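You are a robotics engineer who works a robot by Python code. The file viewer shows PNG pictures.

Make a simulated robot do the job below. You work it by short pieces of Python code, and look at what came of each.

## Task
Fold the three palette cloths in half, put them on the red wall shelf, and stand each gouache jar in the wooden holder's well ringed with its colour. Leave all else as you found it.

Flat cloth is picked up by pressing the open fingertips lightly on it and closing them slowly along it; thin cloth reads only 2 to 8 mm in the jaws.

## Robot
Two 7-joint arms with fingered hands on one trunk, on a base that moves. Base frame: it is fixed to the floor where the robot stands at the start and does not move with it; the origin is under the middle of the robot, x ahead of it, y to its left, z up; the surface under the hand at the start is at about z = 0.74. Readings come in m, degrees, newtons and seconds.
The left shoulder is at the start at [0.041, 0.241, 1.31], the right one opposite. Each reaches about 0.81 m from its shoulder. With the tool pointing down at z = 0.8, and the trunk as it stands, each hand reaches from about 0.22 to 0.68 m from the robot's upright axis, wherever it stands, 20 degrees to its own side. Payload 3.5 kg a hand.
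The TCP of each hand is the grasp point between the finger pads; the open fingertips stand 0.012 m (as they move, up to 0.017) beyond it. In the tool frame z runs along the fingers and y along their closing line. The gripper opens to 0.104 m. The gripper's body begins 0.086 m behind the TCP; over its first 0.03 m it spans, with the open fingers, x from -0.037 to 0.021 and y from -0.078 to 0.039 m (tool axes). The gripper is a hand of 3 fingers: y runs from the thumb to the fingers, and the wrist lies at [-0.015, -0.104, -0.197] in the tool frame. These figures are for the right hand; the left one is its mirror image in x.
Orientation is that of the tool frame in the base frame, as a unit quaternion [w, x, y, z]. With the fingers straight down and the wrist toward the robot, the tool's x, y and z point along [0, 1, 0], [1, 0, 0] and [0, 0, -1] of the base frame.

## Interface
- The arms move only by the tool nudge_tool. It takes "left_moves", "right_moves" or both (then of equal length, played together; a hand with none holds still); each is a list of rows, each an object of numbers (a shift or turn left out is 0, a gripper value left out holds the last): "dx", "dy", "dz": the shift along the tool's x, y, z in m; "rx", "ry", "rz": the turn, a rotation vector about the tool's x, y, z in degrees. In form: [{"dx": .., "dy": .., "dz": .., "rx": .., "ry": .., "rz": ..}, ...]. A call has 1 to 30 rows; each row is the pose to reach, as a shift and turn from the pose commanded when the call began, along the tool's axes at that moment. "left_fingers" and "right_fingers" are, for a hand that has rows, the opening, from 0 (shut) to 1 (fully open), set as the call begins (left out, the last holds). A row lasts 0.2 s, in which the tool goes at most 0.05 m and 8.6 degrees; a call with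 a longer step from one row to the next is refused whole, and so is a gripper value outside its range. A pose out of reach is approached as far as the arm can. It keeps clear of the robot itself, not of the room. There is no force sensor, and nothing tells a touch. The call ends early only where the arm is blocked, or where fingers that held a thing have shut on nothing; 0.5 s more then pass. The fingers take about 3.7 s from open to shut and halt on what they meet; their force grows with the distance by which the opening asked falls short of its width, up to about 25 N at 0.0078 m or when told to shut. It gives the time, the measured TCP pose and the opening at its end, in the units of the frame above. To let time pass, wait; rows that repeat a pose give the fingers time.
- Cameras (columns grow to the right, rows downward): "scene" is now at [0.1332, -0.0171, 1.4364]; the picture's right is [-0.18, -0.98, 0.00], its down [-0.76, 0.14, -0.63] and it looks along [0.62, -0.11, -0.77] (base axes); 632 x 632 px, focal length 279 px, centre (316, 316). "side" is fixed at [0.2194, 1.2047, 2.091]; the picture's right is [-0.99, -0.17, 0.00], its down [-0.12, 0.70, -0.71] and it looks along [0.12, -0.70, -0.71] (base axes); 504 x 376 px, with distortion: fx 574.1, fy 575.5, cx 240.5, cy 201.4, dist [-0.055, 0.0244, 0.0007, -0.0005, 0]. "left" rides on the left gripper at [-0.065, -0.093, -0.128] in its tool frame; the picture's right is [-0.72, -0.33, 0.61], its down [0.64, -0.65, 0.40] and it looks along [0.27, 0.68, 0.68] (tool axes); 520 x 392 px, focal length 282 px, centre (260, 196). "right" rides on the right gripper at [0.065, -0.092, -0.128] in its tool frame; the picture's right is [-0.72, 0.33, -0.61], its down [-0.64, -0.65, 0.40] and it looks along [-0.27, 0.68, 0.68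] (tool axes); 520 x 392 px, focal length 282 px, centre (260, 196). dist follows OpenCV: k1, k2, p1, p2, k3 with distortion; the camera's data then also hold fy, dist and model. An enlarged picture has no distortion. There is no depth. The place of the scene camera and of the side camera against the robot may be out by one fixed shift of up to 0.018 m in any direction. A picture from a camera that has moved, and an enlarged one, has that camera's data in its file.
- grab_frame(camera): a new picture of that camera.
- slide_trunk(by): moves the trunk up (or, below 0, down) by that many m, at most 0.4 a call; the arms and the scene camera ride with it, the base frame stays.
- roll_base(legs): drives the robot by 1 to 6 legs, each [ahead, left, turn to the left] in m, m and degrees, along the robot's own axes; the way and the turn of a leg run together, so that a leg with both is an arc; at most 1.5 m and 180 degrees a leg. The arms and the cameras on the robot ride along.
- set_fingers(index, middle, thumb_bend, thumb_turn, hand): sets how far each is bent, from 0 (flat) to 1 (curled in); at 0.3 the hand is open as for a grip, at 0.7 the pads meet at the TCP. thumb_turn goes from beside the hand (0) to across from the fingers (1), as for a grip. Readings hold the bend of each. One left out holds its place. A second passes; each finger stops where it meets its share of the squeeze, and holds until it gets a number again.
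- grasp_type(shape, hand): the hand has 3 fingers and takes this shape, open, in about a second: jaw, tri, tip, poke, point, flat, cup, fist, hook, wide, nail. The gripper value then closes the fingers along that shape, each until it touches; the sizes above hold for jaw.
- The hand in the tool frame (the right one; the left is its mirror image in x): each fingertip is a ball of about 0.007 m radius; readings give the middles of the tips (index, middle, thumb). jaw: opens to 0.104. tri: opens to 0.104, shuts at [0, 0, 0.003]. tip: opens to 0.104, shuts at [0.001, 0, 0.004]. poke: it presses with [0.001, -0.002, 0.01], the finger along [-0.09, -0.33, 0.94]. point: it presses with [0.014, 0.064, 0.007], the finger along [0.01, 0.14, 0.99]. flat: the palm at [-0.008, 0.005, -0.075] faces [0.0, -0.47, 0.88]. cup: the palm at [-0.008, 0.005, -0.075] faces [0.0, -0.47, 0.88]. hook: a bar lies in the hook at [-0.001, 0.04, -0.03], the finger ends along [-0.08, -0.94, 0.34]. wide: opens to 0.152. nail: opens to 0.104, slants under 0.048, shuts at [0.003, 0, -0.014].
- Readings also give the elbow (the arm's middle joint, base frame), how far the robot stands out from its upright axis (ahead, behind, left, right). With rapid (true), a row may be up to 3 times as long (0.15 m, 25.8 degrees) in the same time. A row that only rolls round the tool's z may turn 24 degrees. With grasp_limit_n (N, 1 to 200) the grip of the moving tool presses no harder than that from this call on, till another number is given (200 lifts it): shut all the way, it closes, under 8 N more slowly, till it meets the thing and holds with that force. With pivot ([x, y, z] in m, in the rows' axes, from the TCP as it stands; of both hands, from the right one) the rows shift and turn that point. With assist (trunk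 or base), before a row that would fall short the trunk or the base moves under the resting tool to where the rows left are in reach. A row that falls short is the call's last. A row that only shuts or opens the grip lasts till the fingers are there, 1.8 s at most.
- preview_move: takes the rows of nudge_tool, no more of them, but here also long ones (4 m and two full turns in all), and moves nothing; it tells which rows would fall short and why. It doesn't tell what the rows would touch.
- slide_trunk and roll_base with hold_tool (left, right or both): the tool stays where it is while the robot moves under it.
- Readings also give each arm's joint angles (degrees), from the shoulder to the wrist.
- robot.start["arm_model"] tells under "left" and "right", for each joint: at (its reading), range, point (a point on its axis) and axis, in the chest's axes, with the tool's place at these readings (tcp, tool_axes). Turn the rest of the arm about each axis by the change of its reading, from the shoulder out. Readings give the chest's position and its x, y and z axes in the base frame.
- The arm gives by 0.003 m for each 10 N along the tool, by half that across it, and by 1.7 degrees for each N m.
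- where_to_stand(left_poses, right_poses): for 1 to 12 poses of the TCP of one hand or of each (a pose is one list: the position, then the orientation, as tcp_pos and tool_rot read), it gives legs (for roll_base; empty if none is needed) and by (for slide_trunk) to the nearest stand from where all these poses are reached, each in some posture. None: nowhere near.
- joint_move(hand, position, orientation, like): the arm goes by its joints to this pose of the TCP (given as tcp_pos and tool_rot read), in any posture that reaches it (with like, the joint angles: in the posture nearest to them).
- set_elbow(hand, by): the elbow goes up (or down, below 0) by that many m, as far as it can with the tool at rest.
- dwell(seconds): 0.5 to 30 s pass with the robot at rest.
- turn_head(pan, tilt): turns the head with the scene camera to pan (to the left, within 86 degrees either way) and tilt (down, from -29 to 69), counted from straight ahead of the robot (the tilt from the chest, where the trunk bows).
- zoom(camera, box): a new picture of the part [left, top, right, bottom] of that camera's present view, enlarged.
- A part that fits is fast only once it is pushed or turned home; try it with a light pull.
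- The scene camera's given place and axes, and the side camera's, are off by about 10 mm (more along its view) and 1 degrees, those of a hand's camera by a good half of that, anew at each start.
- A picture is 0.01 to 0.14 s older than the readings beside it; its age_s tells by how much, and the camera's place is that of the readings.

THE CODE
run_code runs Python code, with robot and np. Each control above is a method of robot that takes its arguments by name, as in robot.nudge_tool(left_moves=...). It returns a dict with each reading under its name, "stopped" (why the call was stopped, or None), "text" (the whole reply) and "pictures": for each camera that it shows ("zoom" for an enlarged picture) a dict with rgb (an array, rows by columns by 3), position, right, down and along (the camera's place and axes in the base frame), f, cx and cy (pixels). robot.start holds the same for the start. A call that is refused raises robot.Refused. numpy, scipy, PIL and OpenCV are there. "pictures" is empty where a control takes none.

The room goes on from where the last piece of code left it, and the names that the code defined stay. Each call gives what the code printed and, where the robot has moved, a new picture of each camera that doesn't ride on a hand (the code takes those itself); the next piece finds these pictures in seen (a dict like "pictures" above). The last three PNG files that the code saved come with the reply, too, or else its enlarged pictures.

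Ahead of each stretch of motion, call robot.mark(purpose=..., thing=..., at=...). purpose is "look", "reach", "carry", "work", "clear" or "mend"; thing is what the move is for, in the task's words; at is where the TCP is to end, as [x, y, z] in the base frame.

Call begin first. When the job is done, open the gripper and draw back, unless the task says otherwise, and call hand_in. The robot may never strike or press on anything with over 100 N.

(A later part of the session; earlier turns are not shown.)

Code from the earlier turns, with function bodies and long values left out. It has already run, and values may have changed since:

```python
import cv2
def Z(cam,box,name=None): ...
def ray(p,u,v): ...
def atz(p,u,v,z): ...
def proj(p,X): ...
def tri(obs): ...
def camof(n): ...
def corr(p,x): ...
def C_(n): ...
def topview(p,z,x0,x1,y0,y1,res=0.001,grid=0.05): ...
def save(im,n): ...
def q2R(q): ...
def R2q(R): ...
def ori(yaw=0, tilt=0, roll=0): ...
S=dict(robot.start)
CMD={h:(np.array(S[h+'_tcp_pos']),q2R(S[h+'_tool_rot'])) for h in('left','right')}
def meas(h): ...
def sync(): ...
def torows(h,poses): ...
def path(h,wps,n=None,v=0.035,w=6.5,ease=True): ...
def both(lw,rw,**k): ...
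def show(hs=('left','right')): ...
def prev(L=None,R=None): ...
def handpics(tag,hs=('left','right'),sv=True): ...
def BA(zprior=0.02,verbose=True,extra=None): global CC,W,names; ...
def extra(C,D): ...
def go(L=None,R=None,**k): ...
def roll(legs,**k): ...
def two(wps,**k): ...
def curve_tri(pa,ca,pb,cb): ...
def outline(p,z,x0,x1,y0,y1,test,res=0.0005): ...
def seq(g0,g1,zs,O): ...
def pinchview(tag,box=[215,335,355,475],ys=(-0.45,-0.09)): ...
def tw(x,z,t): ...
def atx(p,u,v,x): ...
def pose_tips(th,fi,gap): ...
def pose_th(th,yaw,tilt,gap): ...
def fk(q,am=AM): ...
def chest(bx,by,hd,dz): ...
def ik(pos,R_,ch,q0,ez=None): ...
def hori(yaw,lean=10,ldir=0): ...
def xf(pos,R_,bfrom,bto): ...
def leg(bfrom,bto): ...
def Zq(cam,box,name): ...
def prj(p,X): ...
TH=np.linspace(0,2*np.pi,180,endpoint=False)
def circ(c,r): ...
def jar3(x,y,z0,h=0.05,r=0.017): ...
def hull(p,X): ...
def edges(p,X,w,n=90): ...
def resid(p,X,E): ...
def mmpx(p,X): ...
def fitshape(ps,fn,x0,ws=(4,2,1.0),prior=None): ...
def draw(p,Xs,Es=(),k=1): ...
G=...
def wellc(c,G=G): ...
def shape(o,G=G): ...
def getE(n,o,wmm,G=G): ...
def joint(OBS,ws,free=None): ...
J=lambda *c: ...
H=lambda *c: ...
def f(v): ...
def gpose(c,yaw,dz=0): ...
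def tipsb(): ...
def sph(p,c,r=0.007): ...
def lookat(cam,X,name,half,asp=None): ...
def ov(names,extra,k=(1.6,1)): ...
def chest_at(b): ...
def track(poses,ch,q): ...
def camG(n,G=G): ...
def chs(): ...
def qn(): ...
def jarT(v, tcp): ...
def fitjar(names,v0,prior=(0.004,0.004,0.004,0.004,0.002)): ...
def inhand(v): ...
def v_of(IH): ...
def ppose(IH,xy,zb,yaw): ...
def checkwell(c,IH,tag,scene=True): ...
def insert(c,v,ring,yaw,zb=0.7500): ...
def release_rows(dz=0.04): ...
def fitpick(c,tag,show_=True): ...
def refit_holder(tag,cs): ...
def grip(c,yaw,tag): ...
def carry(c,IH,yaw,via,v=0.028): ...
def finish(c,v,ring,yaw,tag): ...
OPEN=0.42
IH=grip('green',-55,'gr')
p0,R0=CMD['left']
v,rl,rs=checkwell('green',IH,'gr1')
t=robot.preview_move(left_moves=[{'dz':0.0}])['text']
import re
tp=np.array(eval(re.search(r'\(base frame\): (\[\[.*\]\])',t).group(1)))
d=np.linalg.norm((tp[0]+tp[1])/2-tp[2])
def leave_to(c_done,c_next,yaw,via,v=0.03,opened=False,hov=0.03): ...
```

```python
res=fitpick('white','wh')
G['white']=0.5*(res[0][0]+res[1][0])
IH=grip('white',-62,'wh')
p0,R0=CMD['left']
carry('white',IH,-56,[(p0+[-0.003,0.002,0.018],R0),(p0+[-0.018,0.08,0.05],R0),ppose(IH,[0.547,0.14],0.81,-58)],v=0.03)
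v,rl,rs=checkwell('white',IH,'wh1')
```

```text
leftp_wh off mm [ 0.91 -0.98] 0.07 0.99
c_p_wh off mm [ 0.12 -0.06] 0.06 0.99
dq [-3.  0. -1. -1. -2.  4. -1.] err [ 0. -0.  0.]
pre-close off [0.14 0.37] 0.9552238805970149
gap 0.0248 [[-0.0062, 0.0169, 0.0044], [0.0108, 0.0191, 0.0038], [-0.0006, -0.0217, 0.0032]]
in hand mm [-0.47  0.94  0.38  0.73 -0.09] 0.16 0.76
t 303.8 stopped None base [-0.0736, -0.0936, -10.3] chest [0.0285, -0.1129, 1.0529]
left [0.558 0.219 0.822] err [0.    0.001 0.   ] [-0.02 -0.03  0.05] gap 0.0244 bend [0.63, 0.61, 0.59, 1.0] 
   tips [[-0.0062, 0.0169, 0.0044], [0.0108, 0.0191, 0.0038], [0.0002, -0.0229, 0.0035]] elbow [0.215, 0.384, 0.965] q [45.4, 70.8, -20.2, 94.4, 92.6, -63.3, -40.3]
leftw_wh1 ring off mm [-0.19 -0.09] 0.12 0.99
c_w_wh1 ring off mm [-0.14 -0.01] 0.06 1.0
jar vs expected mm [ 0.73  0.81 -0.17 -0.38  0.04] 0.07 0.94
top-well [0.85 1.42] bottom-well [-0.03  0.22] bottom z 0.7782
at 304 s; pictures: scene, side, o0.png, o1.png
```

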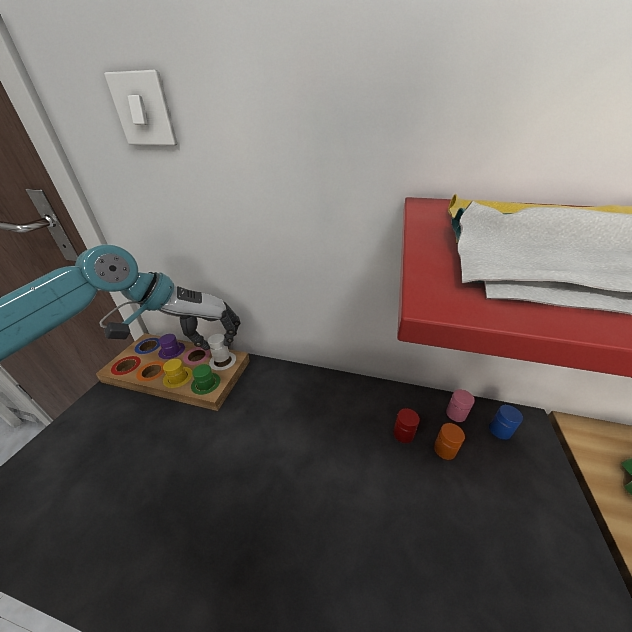

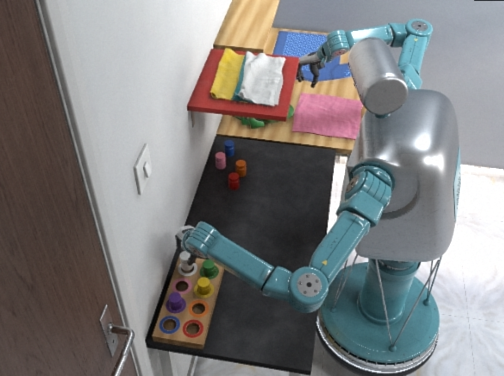

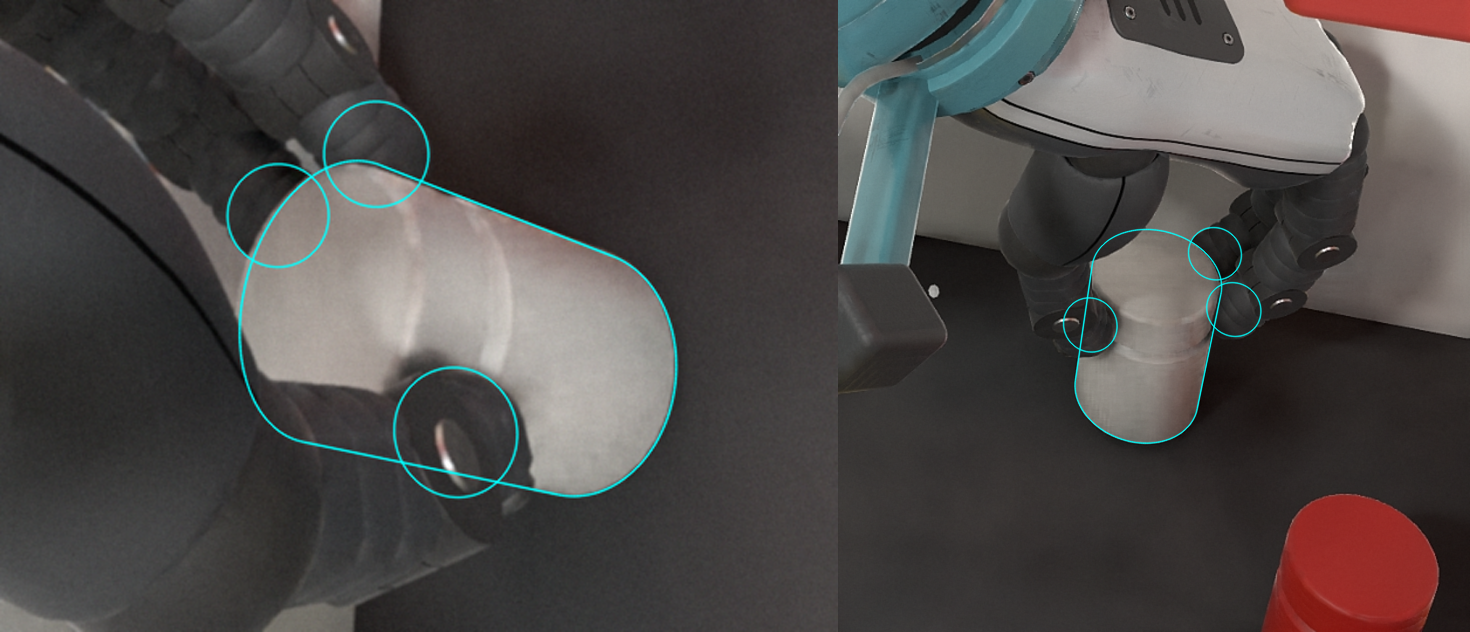

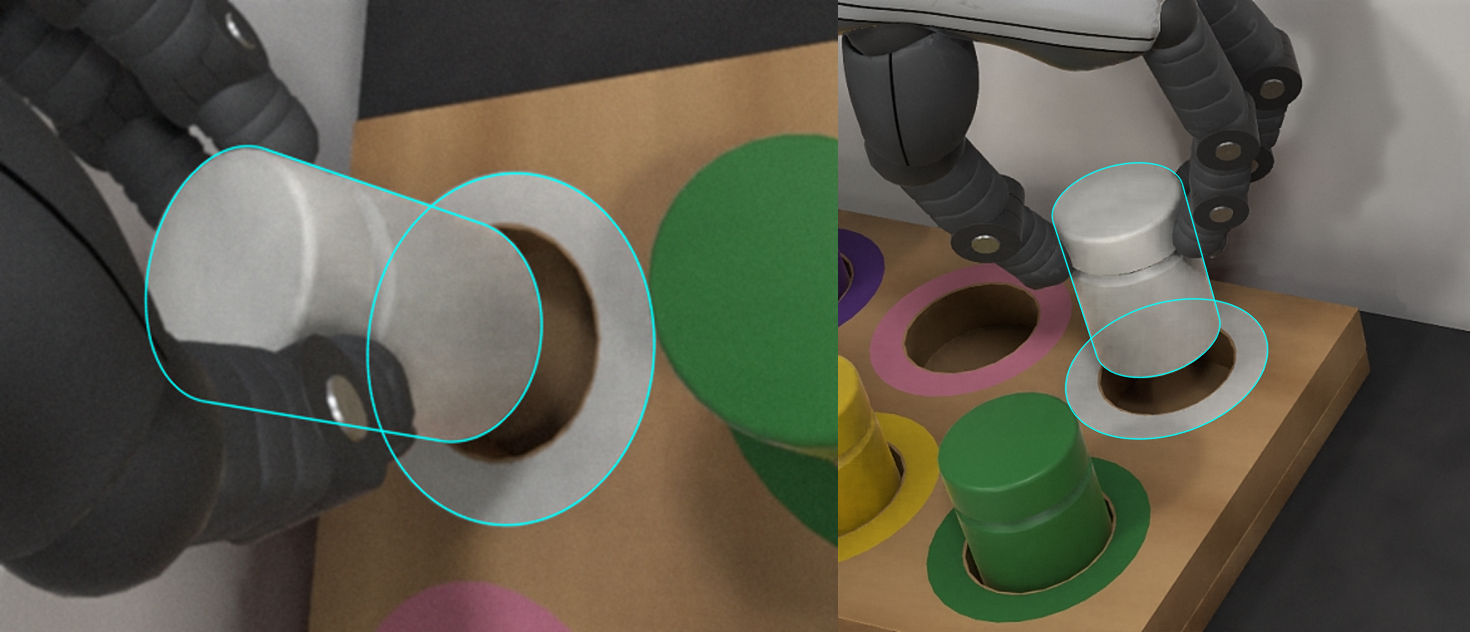

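```python
finish('white',v,(rl+rs)/2,-56,'wh2')
def armpts():
    cp,cR=chs(); p_,Rm,pts_,axs=fk(qn()); return cp+pts_@cR.T,axs@cR.T
def cylX(c,ax,r,a,b):
    e1=np.cross(ax,[0,0,1]); e1/=np.linalg.norm(e1); e2=np.cross(ax,e1); C=r*(np.cos(TH)[:,None]*e1+np.sin(TH)[:,None]*e2); return np.r_[c+ax*a+C,c+ax*b+C]
pts_,axs=armpts(); print(pts_[5],axs[5])
lookat('scene',pts_[5],'c_wr',75); lookat('side',pts_[5],'s_wr',50)
ims=[]
for n in ['c_wr','s_wr']:
    im=draw(camG(n),[cylX(pts_[5],axs[5],0.04,-0.045,0.045)]); ims.append(cv2.resize(im,(int(im.shape[1]*632/im.shape[0]),632)))
save(np.hstack(ims),'o2')
Zq('scene',[380,290,460,370],'c_sh'); q=camG('c_sh')
save(draw(q,[np.array([[0.3287,-0.0983,1.101],[0.3287,-0.0983,1.081],[0.328,-0.14,1.101],[0.328,-0.14,1.081]])]),'o3')
```

```text
t 305.3 stopped None base [-0.0736, -0.0936, -10.3] chest [0.0284, -0.1129, 1.0529]
left [0.557 0.217 0.796] err [0.    0.    0.001] [-0.24  0.19  0.09] gap 0.0244 bend [0.63, 0.61, 0.59, 1.0] 
   tips [[-0.0062, 0.0169, 0.0044], [0.0108, 0.0191, 0.0038], [0.0002, -0.0229, 0.0035]] elbow [0.211, 0.384, 0.959] q [42.0, 70.3, -20.8, 95.2, 90.3, -59.3, -40.9]
dq [-3. -0. -1.  1. -2.  4. -1.]
leftw_wh2 ring off mm [-0.12 -0.45] 0.1 0.98
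c_w_wh2 ring off mm [-0.23 -0.07] 0.05 0.93
jar vs expected mm [-1.32 -0.53  1.6   1.61  0.28] 0.14 0.79
top-well [-1.33 -1.  ] bottom-well [1.41 0.95] bottom z 0.7532
z err 0.0011 seat 0.7532
[0.478 0.305 0.986] [-0.395 -0.869  0.298]
at 305 s; pictures: scene, side, o1.png, o2.png, o3.png
```

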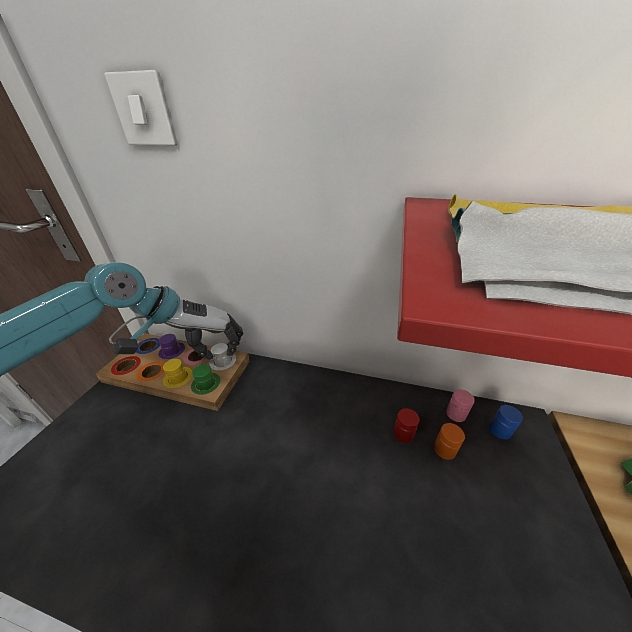

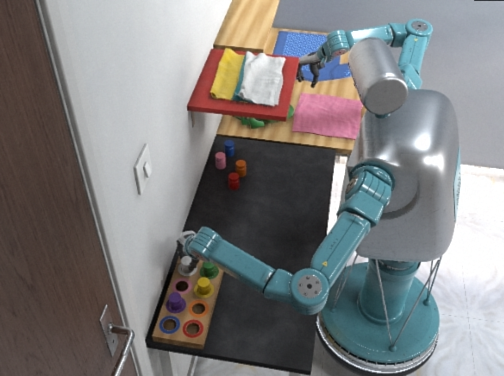

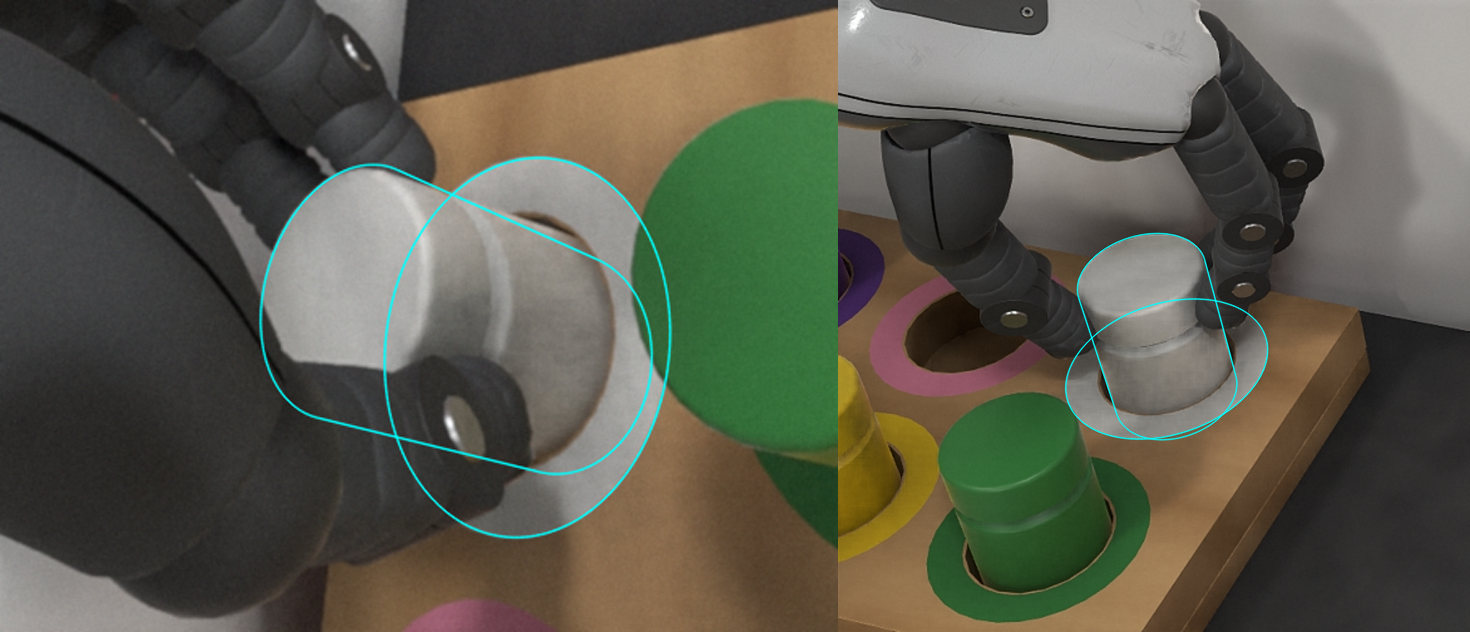

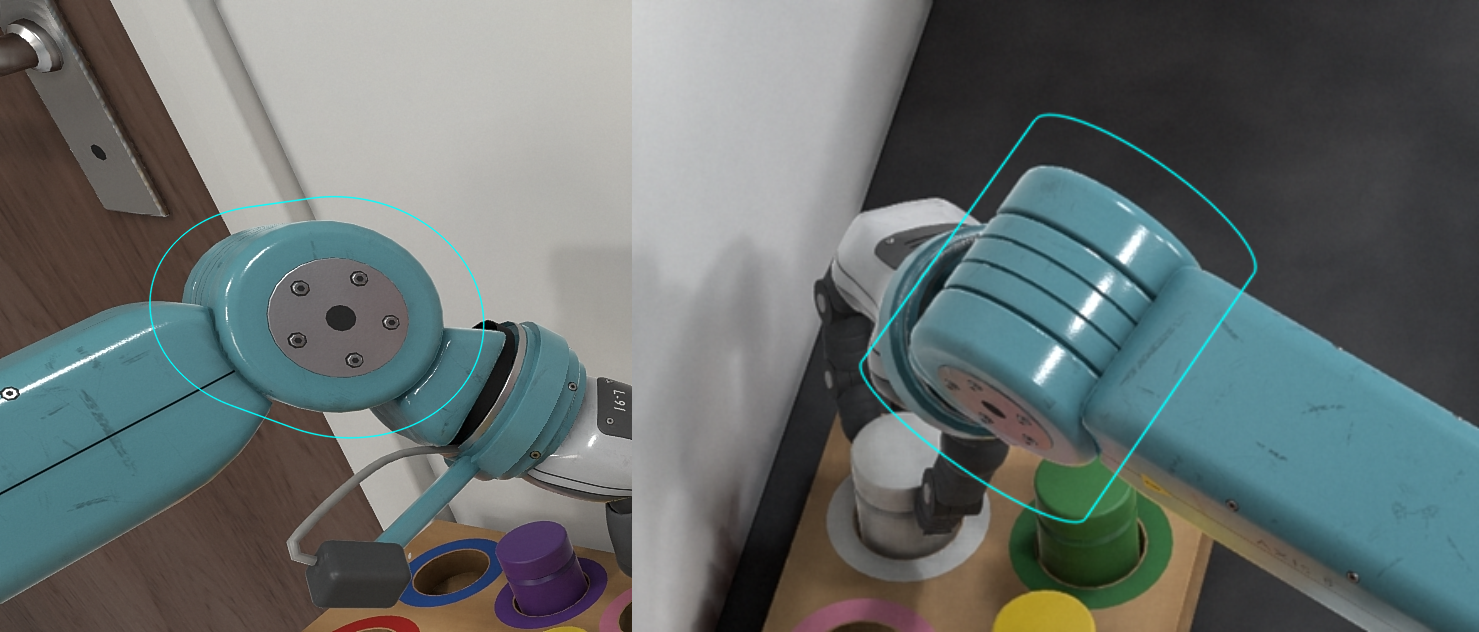

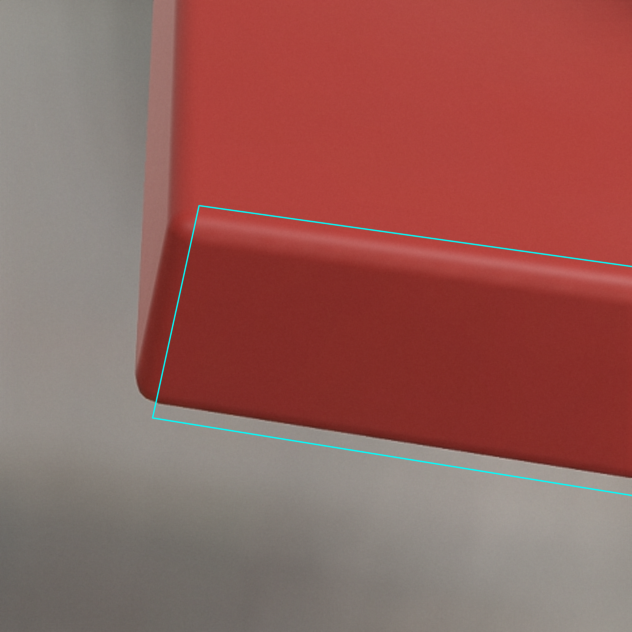

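```python
leave_to('white','red',-50,[(np.array([0.54,0.14,0.838]),hori(-55)),(np.array([0.51,-0.02,0.824]),hori(-52))],v=0.034)
pts_,axs=armpts(); print('wrist',pts_[5],'elbow',pts_[3])
res=fitpick('red','re')
```

```text
opened to 0.0414
t 310.1 stopped None base [-0.0736, -0.0936, -10.3] chest [0.0285, -0.113, 1.0526]
left [ 0.491 -0.16   0.816] err [ 0.  0. -0.] [ 0.04 -0.13 -0.18] gap 0.0432 bend [0.53, 0.53, 0.54, 1.0] 
   tips [[-0.0054, 0.029, 0.0037], [0.0112, 0.0285, 0.0041], [0.0001, -0.0286, 0.0029]] elbow [0.333, 0.17, 0.873] q [65.9, 21.9, -51.1, 113.0, 33.7, -83.4, 21.3]
wrist [ 0.402 -0.07   1.001] elbow [0.334 0.17  0.874]
leftp_re off mm [-0.06 -0.74] 0.04 1.0
c_p_re off mm [-0.18  0.06] 0.02 0.97
at 310 s; pictures: scene, side, o0.png
```

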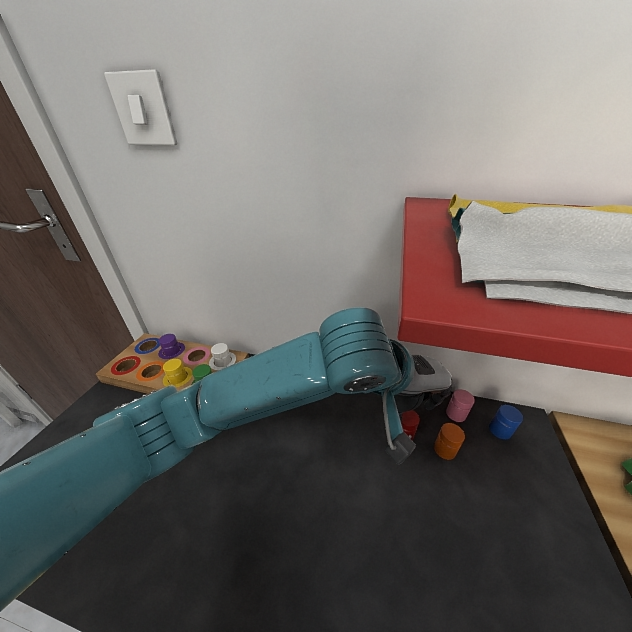

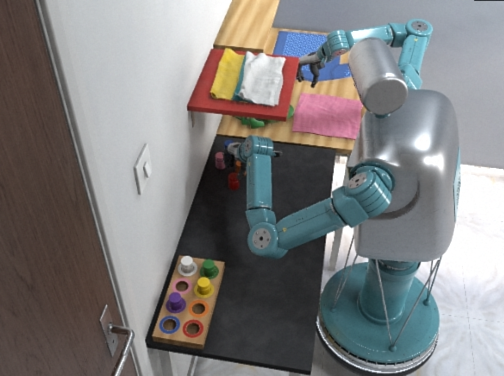

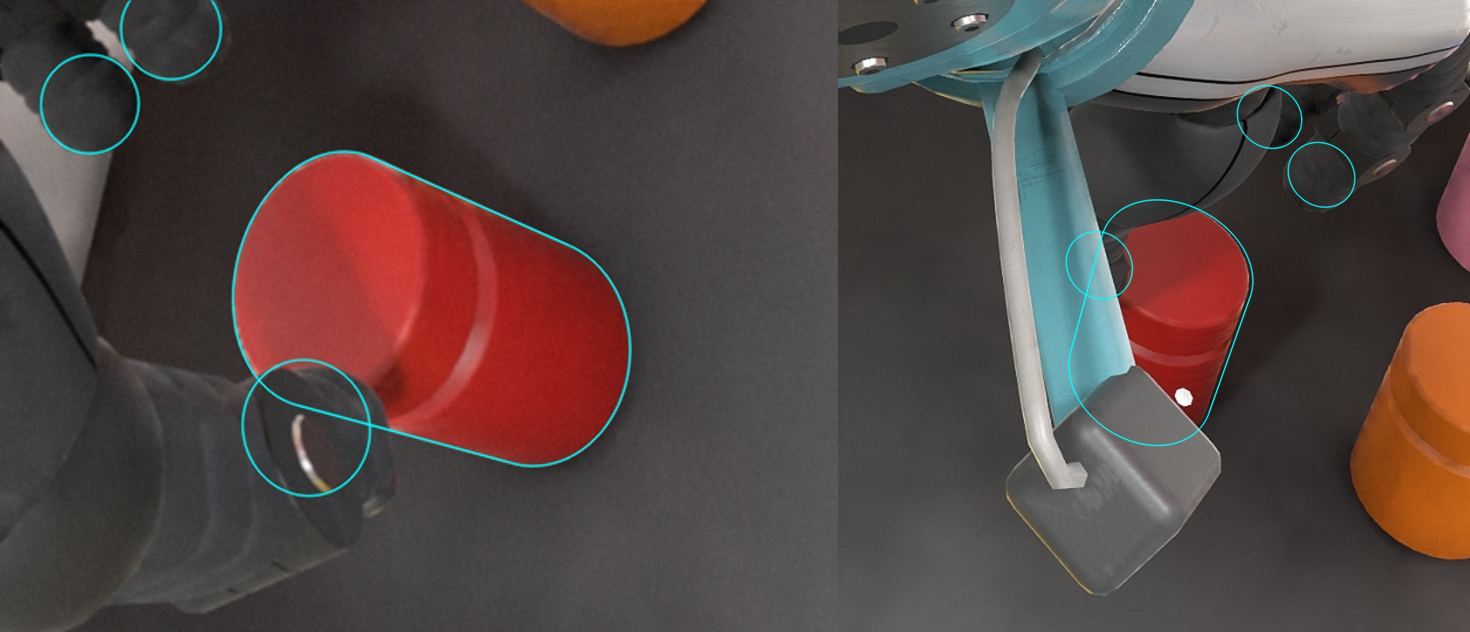

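```python
def grip(c,yaw,tag):
    qa=qn(); go(path('left',[gpose(c,yaw)],n=4),None,quiet=True); print('dq',np.round(qn()-qa),'err',np.round(meas('left')[0]-CMD['left'][0],4),'elbow',S['left_elbow'])
    assert np.abs(meas('left')[0]-CMD['left'][0]).max()<0.0015
    lookat('left',[*G[c],0.775],'leftq_'+tag,90)
    x,med,fr,Es=fitshape([camG('leftq_'+tag)],lambda u:jar3(u[0],u[1],*G['jar']),G[c],ws=(3,1.5,0.8),prior=(0.004,0.004)); print('pre-close off',np.round((x-G[c])*1000,2),fr)
    assert np.abs(x-G[c]).max()<0.002 and fr>0.6
    go([gpose(c,yaw)]*5,None,lf=0.0,grasp_limit_n=8,quiet=True); print('gap',S['left_finger_gap'],S['left_fingertips'])
    assert 0.02<S['left_finger_gap']<0.034
    lookat('left',[*G[c],0.775],'leftg_'+tag,90)
    v0=np.array([*x,*x,0]); v,med,fr=fitjar(['leftg_'+tag],v0,prior=(0.002,0.002,0.002,0.002,0.0003)); print('in hand mm',np.round((v-v0)*1000,2),round(med,2),round(fr,2))
    save(ov(['leftg_'+tag],[jarT(v,None)]),'o0')
    assert np.abs(v-v0).max()<0.005 and fr>0.6
    return inhand(v)
G['red']=0.7*res[0][0]+0.3*res[1][0]
IH=grip('red',-50,'re')
p0,R0=CMD['left']
carry('red',IH,-45,[(p0+[0,0.003,0.016],R0),(p0+[0,0.10,0.032],R0),ppose(IH,[0.495,0.10],0.81,-48),ppose(IH,[0.492,0.22],0.825,-46),ppose(IH,[0.492,0.34],0.823,-45)],v=0.038)
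v,rl,rs=checkwell('red',IH,'re1')
```

```text
dq [-3.  1. -1. -1. -3.  4. -0.] err [0.001 0.    0.   ] elbow [0.323, 0.174, 0.86]
pre-close off [-0.03  0.54] 0.9705882352941176
gap 0.0258 [[-0.0067, 0.0188, 0.004], [0.01, 0.0207, 0.0026], [0.0005, -0.0201, 0.0032]]
in hand mm [ 0.44 -0.45  1.47 -1.1   1.  ] 0.05 0.96
t 318.3 stopped None base [-0.0736, -0.0936, -10.3] chest [0.0284, -0.1129, 1.0531]
left [0.497 0.412 0.821] err [ 0. -0.  0.] [ 0.09  0.31 -0.07] gap 0.0258 bend [0.61, 0.59, 0.61, 1.0] 
   tips [[-0.0067, 0.0188, 0.004], [0.01, 0.0207, 0.0026], [0.0005, -0.0201, 0.0032]] elbow [0.144, 0.417, 1.074] q [53.9, 98.3, -54.5, 77.4, 139.8, -50.8, -76.3]
leftw_re1 ring off mm [-0.27 -0.41] 0.03 1.0
c_w_re1 ring off mm [-0.15 -0.1 ] 0.04 1.0
jar vs expected mm [ 0.63 -0.04  0.67 -0.02 -0.76] 0.14 0.93
top-well [ 1.15 -0.32] bottom-well [ 0.93 -0.23] bottom z 0.7773
at 318 s; pictures: scene, side, o0.png, o1.png
```

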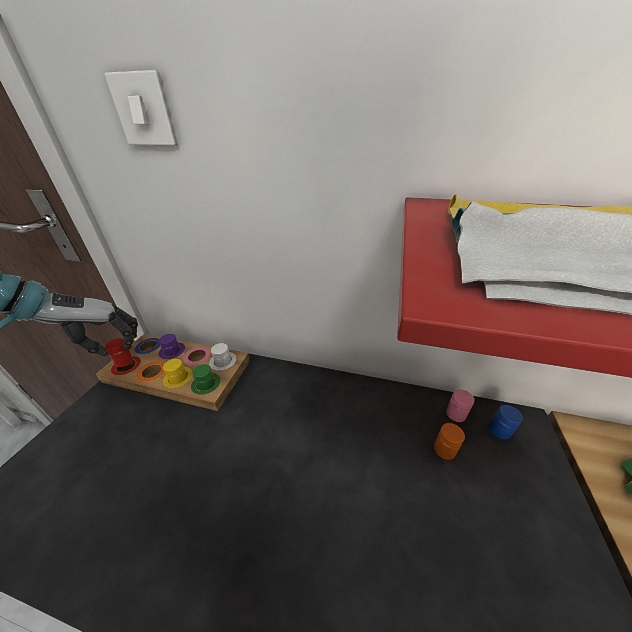

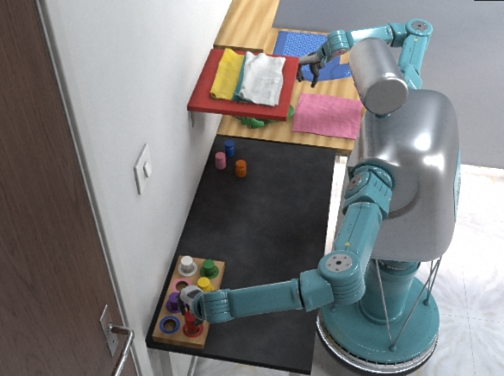

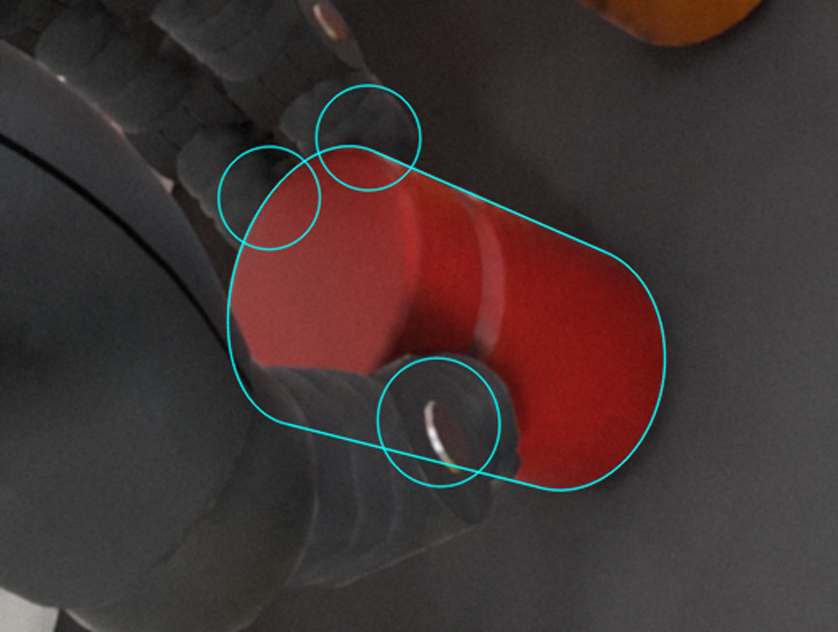

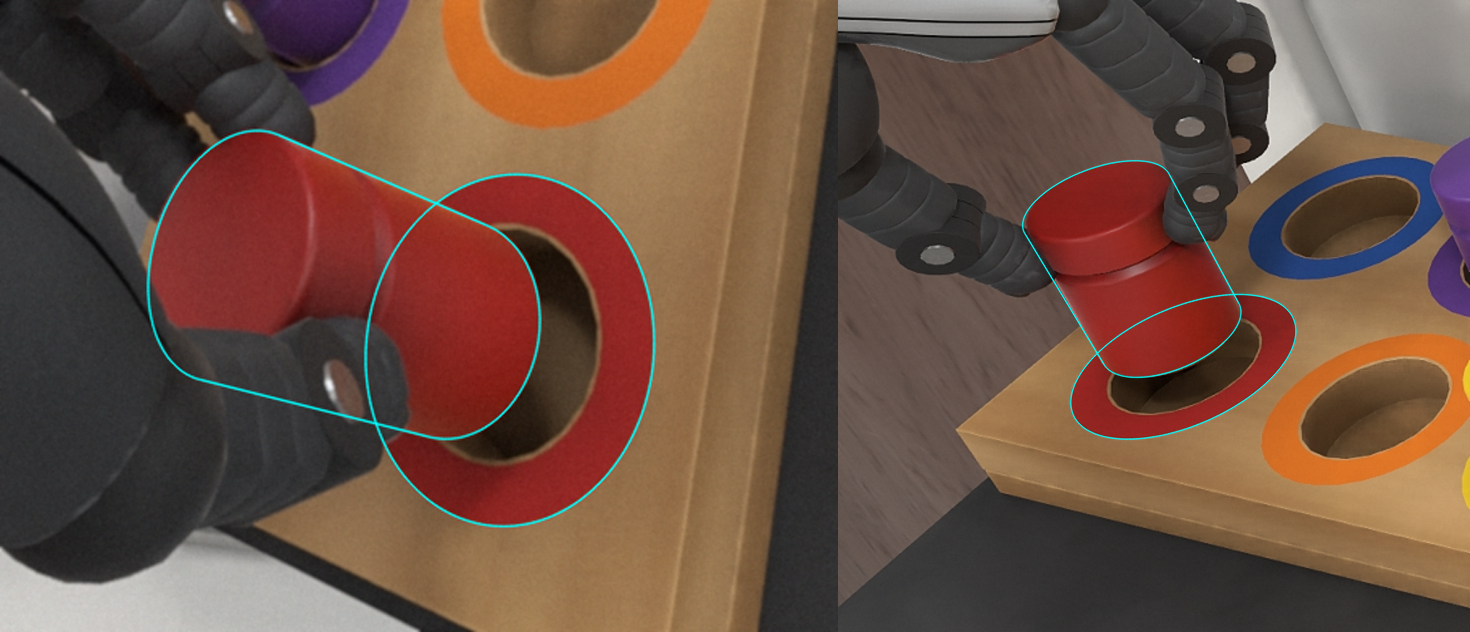

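```python
finish('red',v,(rl+rs)/2,-45,'re2')
def leave_under(c_done,c_next,yaw,via,via2=(),v=0.038,opened=False):
    p0,R0=CMD['left']
    if not opened:
        robot.mark(purpose='clear',thing=c_done+' gouache jar',at=[float(x) for x in p0+[0,0,0.04]])
        go([(p0+[0,0,0.001],R0)]*3,None,lf=OPEN,quiet=True); print('opened to',S['left_finger_gap'])
        assert S['left_finger_gap']>0.031, S['left_finger_gap']
    robot.mark(purpose='reach',thing=c_next+' gouache jar',at=[float(G[c_next][0]),float(G[c_next][1]),0.786])
    L=path('left',[(p0+[0,0,0.015],R0),(p0+[0,0,0.042],R0)]+via,v=v)
    t=robot.preview_move(left_moves=torows('left',L))['text']; assert 'every row' in t,t
    go(L,None)
    assert 0.85<S['left_elbow'][2]<0.99 and qn()[1]<70
    L=path('left',list(via2)+[gpose(c_next,yaw,0.03)],v=0.032)
    t=robot.preview_move(left_moves=torows('left',L))['text']; assert 'every row' in t,t
    go(L,None); print('wrist',armpts()[0][5])
leave_under('red','orange',-52,[(np.array([0.50,0.33,0.85]),hori(-46)),(np.array([0.505,0.15,0.848]),hori(-49)),(np.array([0.50,-0.07,0.822]),hori(-52))])
res=fitpick('orange','or')
```

```text
t 319.8 stopped None base [-0.0736, -0.0936, -10.3] chest [0.0283, -0.1129, 1.0531]
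left [0.496 0.413 0.796] err [0.001 0.    0.001] [-0.01 -0.14 -0.11] gap 0.0258 bend [0.61, 0.6, 0.61, 1.0] 
   tips [[-0.0067, 0.0188, 0.004], [0.01, 0.0207, 0.0026], [0.0005, -0.0201, 0.0032]] elbow [0.147, 0.417, 1.068] q [53.5, 97.2, -58.4, 76.6, 143.8, -47.6, -81.2]
dq [-0. -1. -4. -1.  4.  3. -5.]
leftw_re2 ring off mm [-0.13 -0.27] 0.07 0.97
c_w_re2 ring off mm [-0.07  0.01] 0.05 1.0
jar vs expected mm [ 0.07 -0.16  0.34  0.24  0.09] 0.15 0.8
top-well [0.06 0.24] bottom-well [0.71 0.56] bottom z 0.753
z err 0.0011 seat 0.753
opened to 0.0412
t 325.2 stopped None base [-0.0736, -0.0936, -10.3] chest [0.0284, -0.1129, 1.0531]
left [ 0.501 -0.07   0.823] err [0.001 0.    0.001] [-0.09  0.02  0.06] gap 0.0438 bend [0.53, 0.53, 0.53, 1.0] 
   tips [[-0.0053, 0.0277, 0.0038], [0.0125, 0.0289, 0.0021], [-0.0002, -0.0297, 0.0025]] elbow [0.314, 0.259, 0.898] q [64.5, 39.6, -46.7, 119.6, 46.8, -76.5, 16.1]
t 327.2 stopped None base [-0.0736, -0.0936, -10.3] chest [0.0284, -0.1129, 1.0531]
left [ 0.479 -0.227  0.817] err [ 0.001 -0.     0.   ] [0.01 0.05 0.22] gap 0.0438 bend [0.53, 0.53, 0.53, 1.0] 
   tips [[-0.0053, 0.0277, 0.0038], [0.0125, 0.0289, 0.0021], [-0.0002, -0.0297, 0.0025]] elbow [0.346, 0.116, 0.886] q [71.0, 12.3, -58.0, 104.9, 31.0, -82.9, 25.2]
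wrist [ 0.393 -0.135  1.002]
leftp_or off mm [ 0.16 -0.22] 0.05 0.99
c_p_or off mm [ 0.12 -0.12] 0.04 0.88
at 327 s; pictures: scene, side, o1.png, o0.png
```

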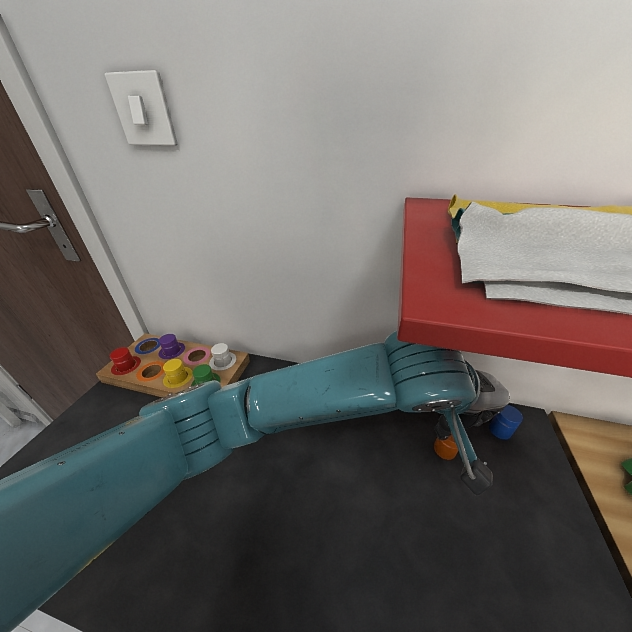

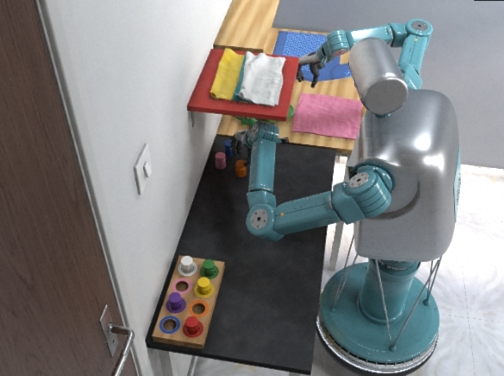

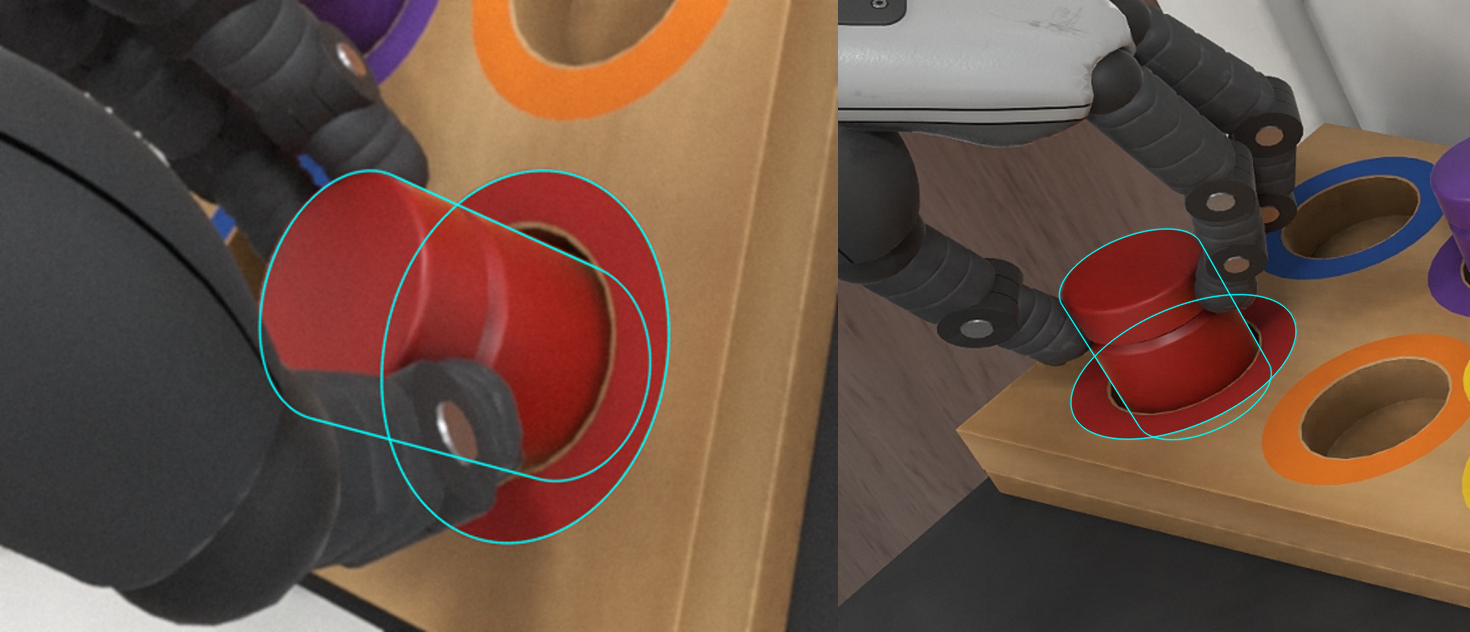

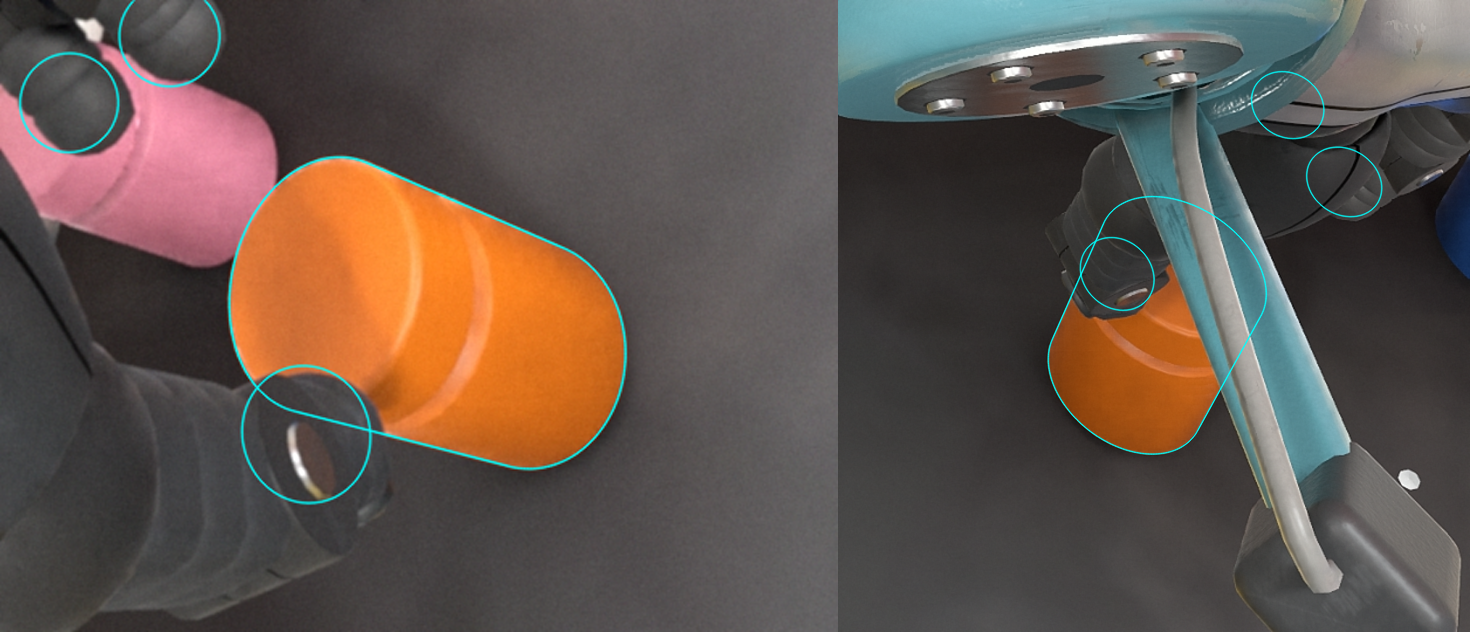

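```python
G['orange']=res[0][0]
IH=grip('orange',-52,'or')
p0,R0=CMD['left']
carry('orange',IH,-45,[(p0+[0,0.003,0.016],R0),(p0+[0.008,0.13,0.028],R0),ppose(IH,[0.497,0.09],0.808,-48),ppose(IH,[0.495,0.21],0.825,-46),ppose(IH,[0.493,0.30],0.824,-45)],v=0.038)
v,rl,rs=checkwell('orange',IH,'or1')
```

```text
dq [-3.  1. -2. -1. -3.  4. -0.] err [ 0. -0.  0.] elbow [0.337, 0.121, 0.872]
pre-close off [0.07 0.01] 0.8873239436619719
gap 0.0252 [[-0.0068, 0.0194, 0.0037], [0.0112, 0.0192, 0.004], [-0.0002, -0.0211, 0.0037]]
in hand mm [ 1.1  -0.17  0.44 -1.01 -0.02] 0.07 0.96
t 335.1 stopped None base [-0.0736, -0.0936, -10.3] chest [0.0288, -0.1129, 1.0522]
left [0.495 0.348 0.822] err [0.    0.001 0.001] [0.02 0.07 0.19] gap 0.025 bend [0.61, 0.6, 0.6, 1.0] 
   tips [[-0.0068, 0.0194, 0.0037], [0.0112, 0.0192, 0.004], [-0.0002, -0.0211, 0.0037]] elbow [0.128, 0.418, 1.088] q [56.7, 102.5, -58.0, 95.2, 132.7, -38.2, -64.5]
leftw_or1 ring off mm [-0.23 -0.01] 0.05 1.0
c_w_or1 ring off mm [-0.08 -0.01] 0.04 1.0
jar vs expected mm [ 0.63  1.13 -0.06  0.01  0.11] 0.15 0.89
top-well [0.77 1.77] bottom-well [0.02 0.66] bottom z 0.7786
at 335 s; pictures: scene, side, o0.png, o1.png
```

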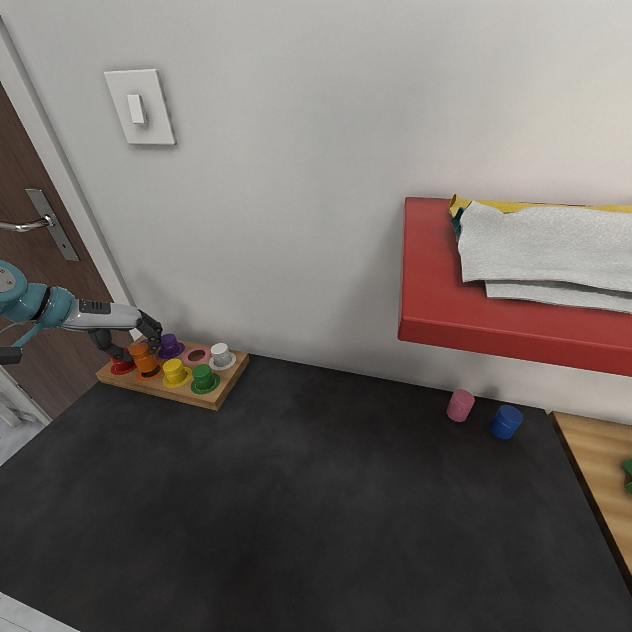

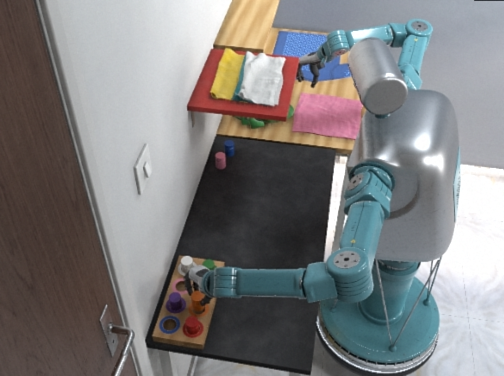

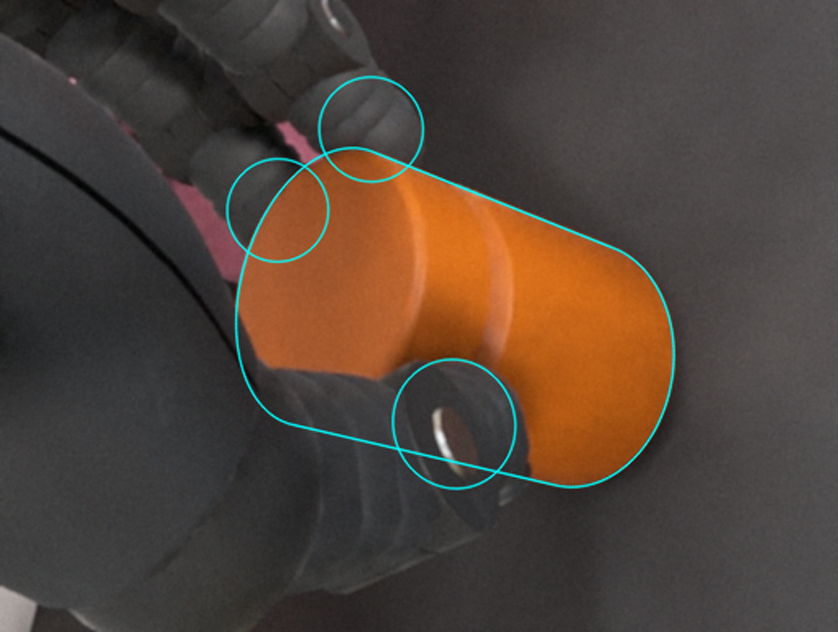

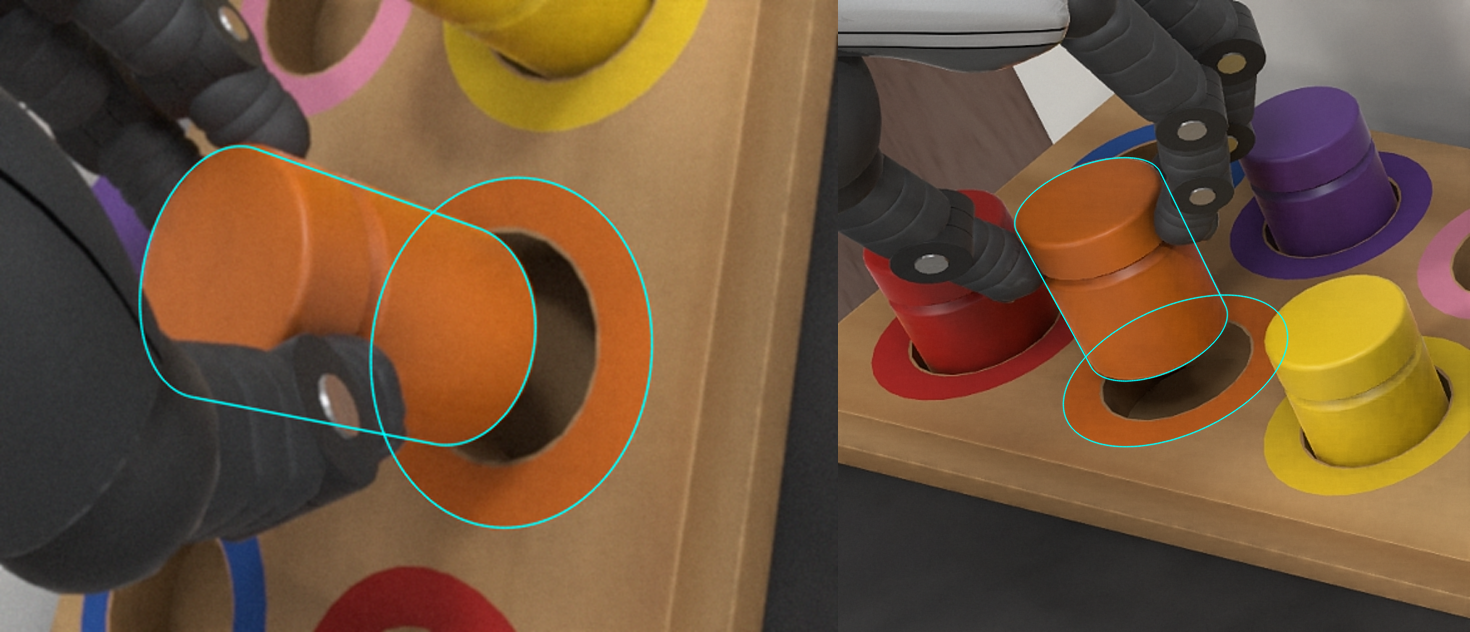

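```python
def blend(v,IH):
    v0=v_of(IH); d=v-v0; vv=v.copy(); vv[:2]=v0[:2]+d[2:4]+0.35*(d[:2]-d[2:4]); return vv
finish('orange',blend(v,IH),(rl+rs)/2,-45,'or2')
leave_under('orange','pink',-55,[(np.array([0.50,0.27,0.85]),hori(-46)),(np.array([0.51,0.13,0.846]),hori(-50)),(np.array([0.53,-0.07,0.822]),hori(-54))])
res=fitpick('pink','pi')
```

```text
t 336.7 stopped None base [-0.0736, -0.0936, -10.3] chest [0.0287, -0.113, 1.0522]
left [0.495 0.347 0.797] err [0.001 0.    0.001] [-0.27 -0.14 -0.09] gap 0.025 bend [0.62, 0.6, 0.6, 1.0] 
   tips [[-0.0068, 0.0194, 0.0037], [0.0112, 0.0192, 0.004], [-0.0002, -0.0211, 0.0037]] elbow [0.133, 0.418, 1.08] q [56.6, 100.9, -61.8, 94.7, 134.7, -34.6, -68.8]
dq [-0. -2. -4. -0.  2.  4. -4.]
leftw_or2 ring off mm [-0.22 -0.3 ] 0.05 0.98
c_w_or2 ring off mm [-0.07  0.03] 0.05 0.93
jar vs expected mm [-0.75 -0.38  0.32  0.64 -0.12] 0.1 0.87
top-well [-0.35 -0.78] bottom-well [0.9 0. ] bottom z 0.753
z err 0.0013 seat 0.753
opened to 0.0404
t 341.6 stopped None base [-0.0736, -0.0936, -10.3] chest [0.0287, -0.113, 1.0522]
left [ 0.531 -0.07   0.822] err [ 0.001 -0.     0.   ] [0.05 0.13 0.26] gap 0.0424 bend [0.53, 0.53, 0.54, 1.0] 
   tips [[-0.0066, 0.0287, 0.0038], [0.011, 0.029, 0.0043], [0.0, -0.0302, 0.0032]] elbow [0.325, 0.254, 0.91] q [68.6, 39.0, -48.9, 111.9, 50.9, -72.6, 10.4]
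t 343.8 stopped None base [-0.0736, -0.0936, -10.3] chest [0.0289, -0.113, 1.0519]
left [ 0.556 -0.254  0.817] err [ 0.001 -0.     0.001] [ 0.14 -0.06  0.21] gap 0.0424 bend [0.53, 0.53, 0.54, 1.0] 
   tips [[-0.0066, 0.0287, 0.0038], [0.011, 0.029, 0.0043], [0.0, -0.0302, 0.0032]] elbow [0.365, 0.084, 0.923] q [79.5, 7.1, -58.9, 81.4, 39.1, -70.5, 13.4]
wrist [ 0.474 -0.161  1.003]
leftp_pi off mm [ 0.46 -0.29] 0.09 1.0
c_p_pi off mm [-0.07 -0.08] 0.07 0.97
at 344 s; pictures: scene, side, o1.png, o0.png
```

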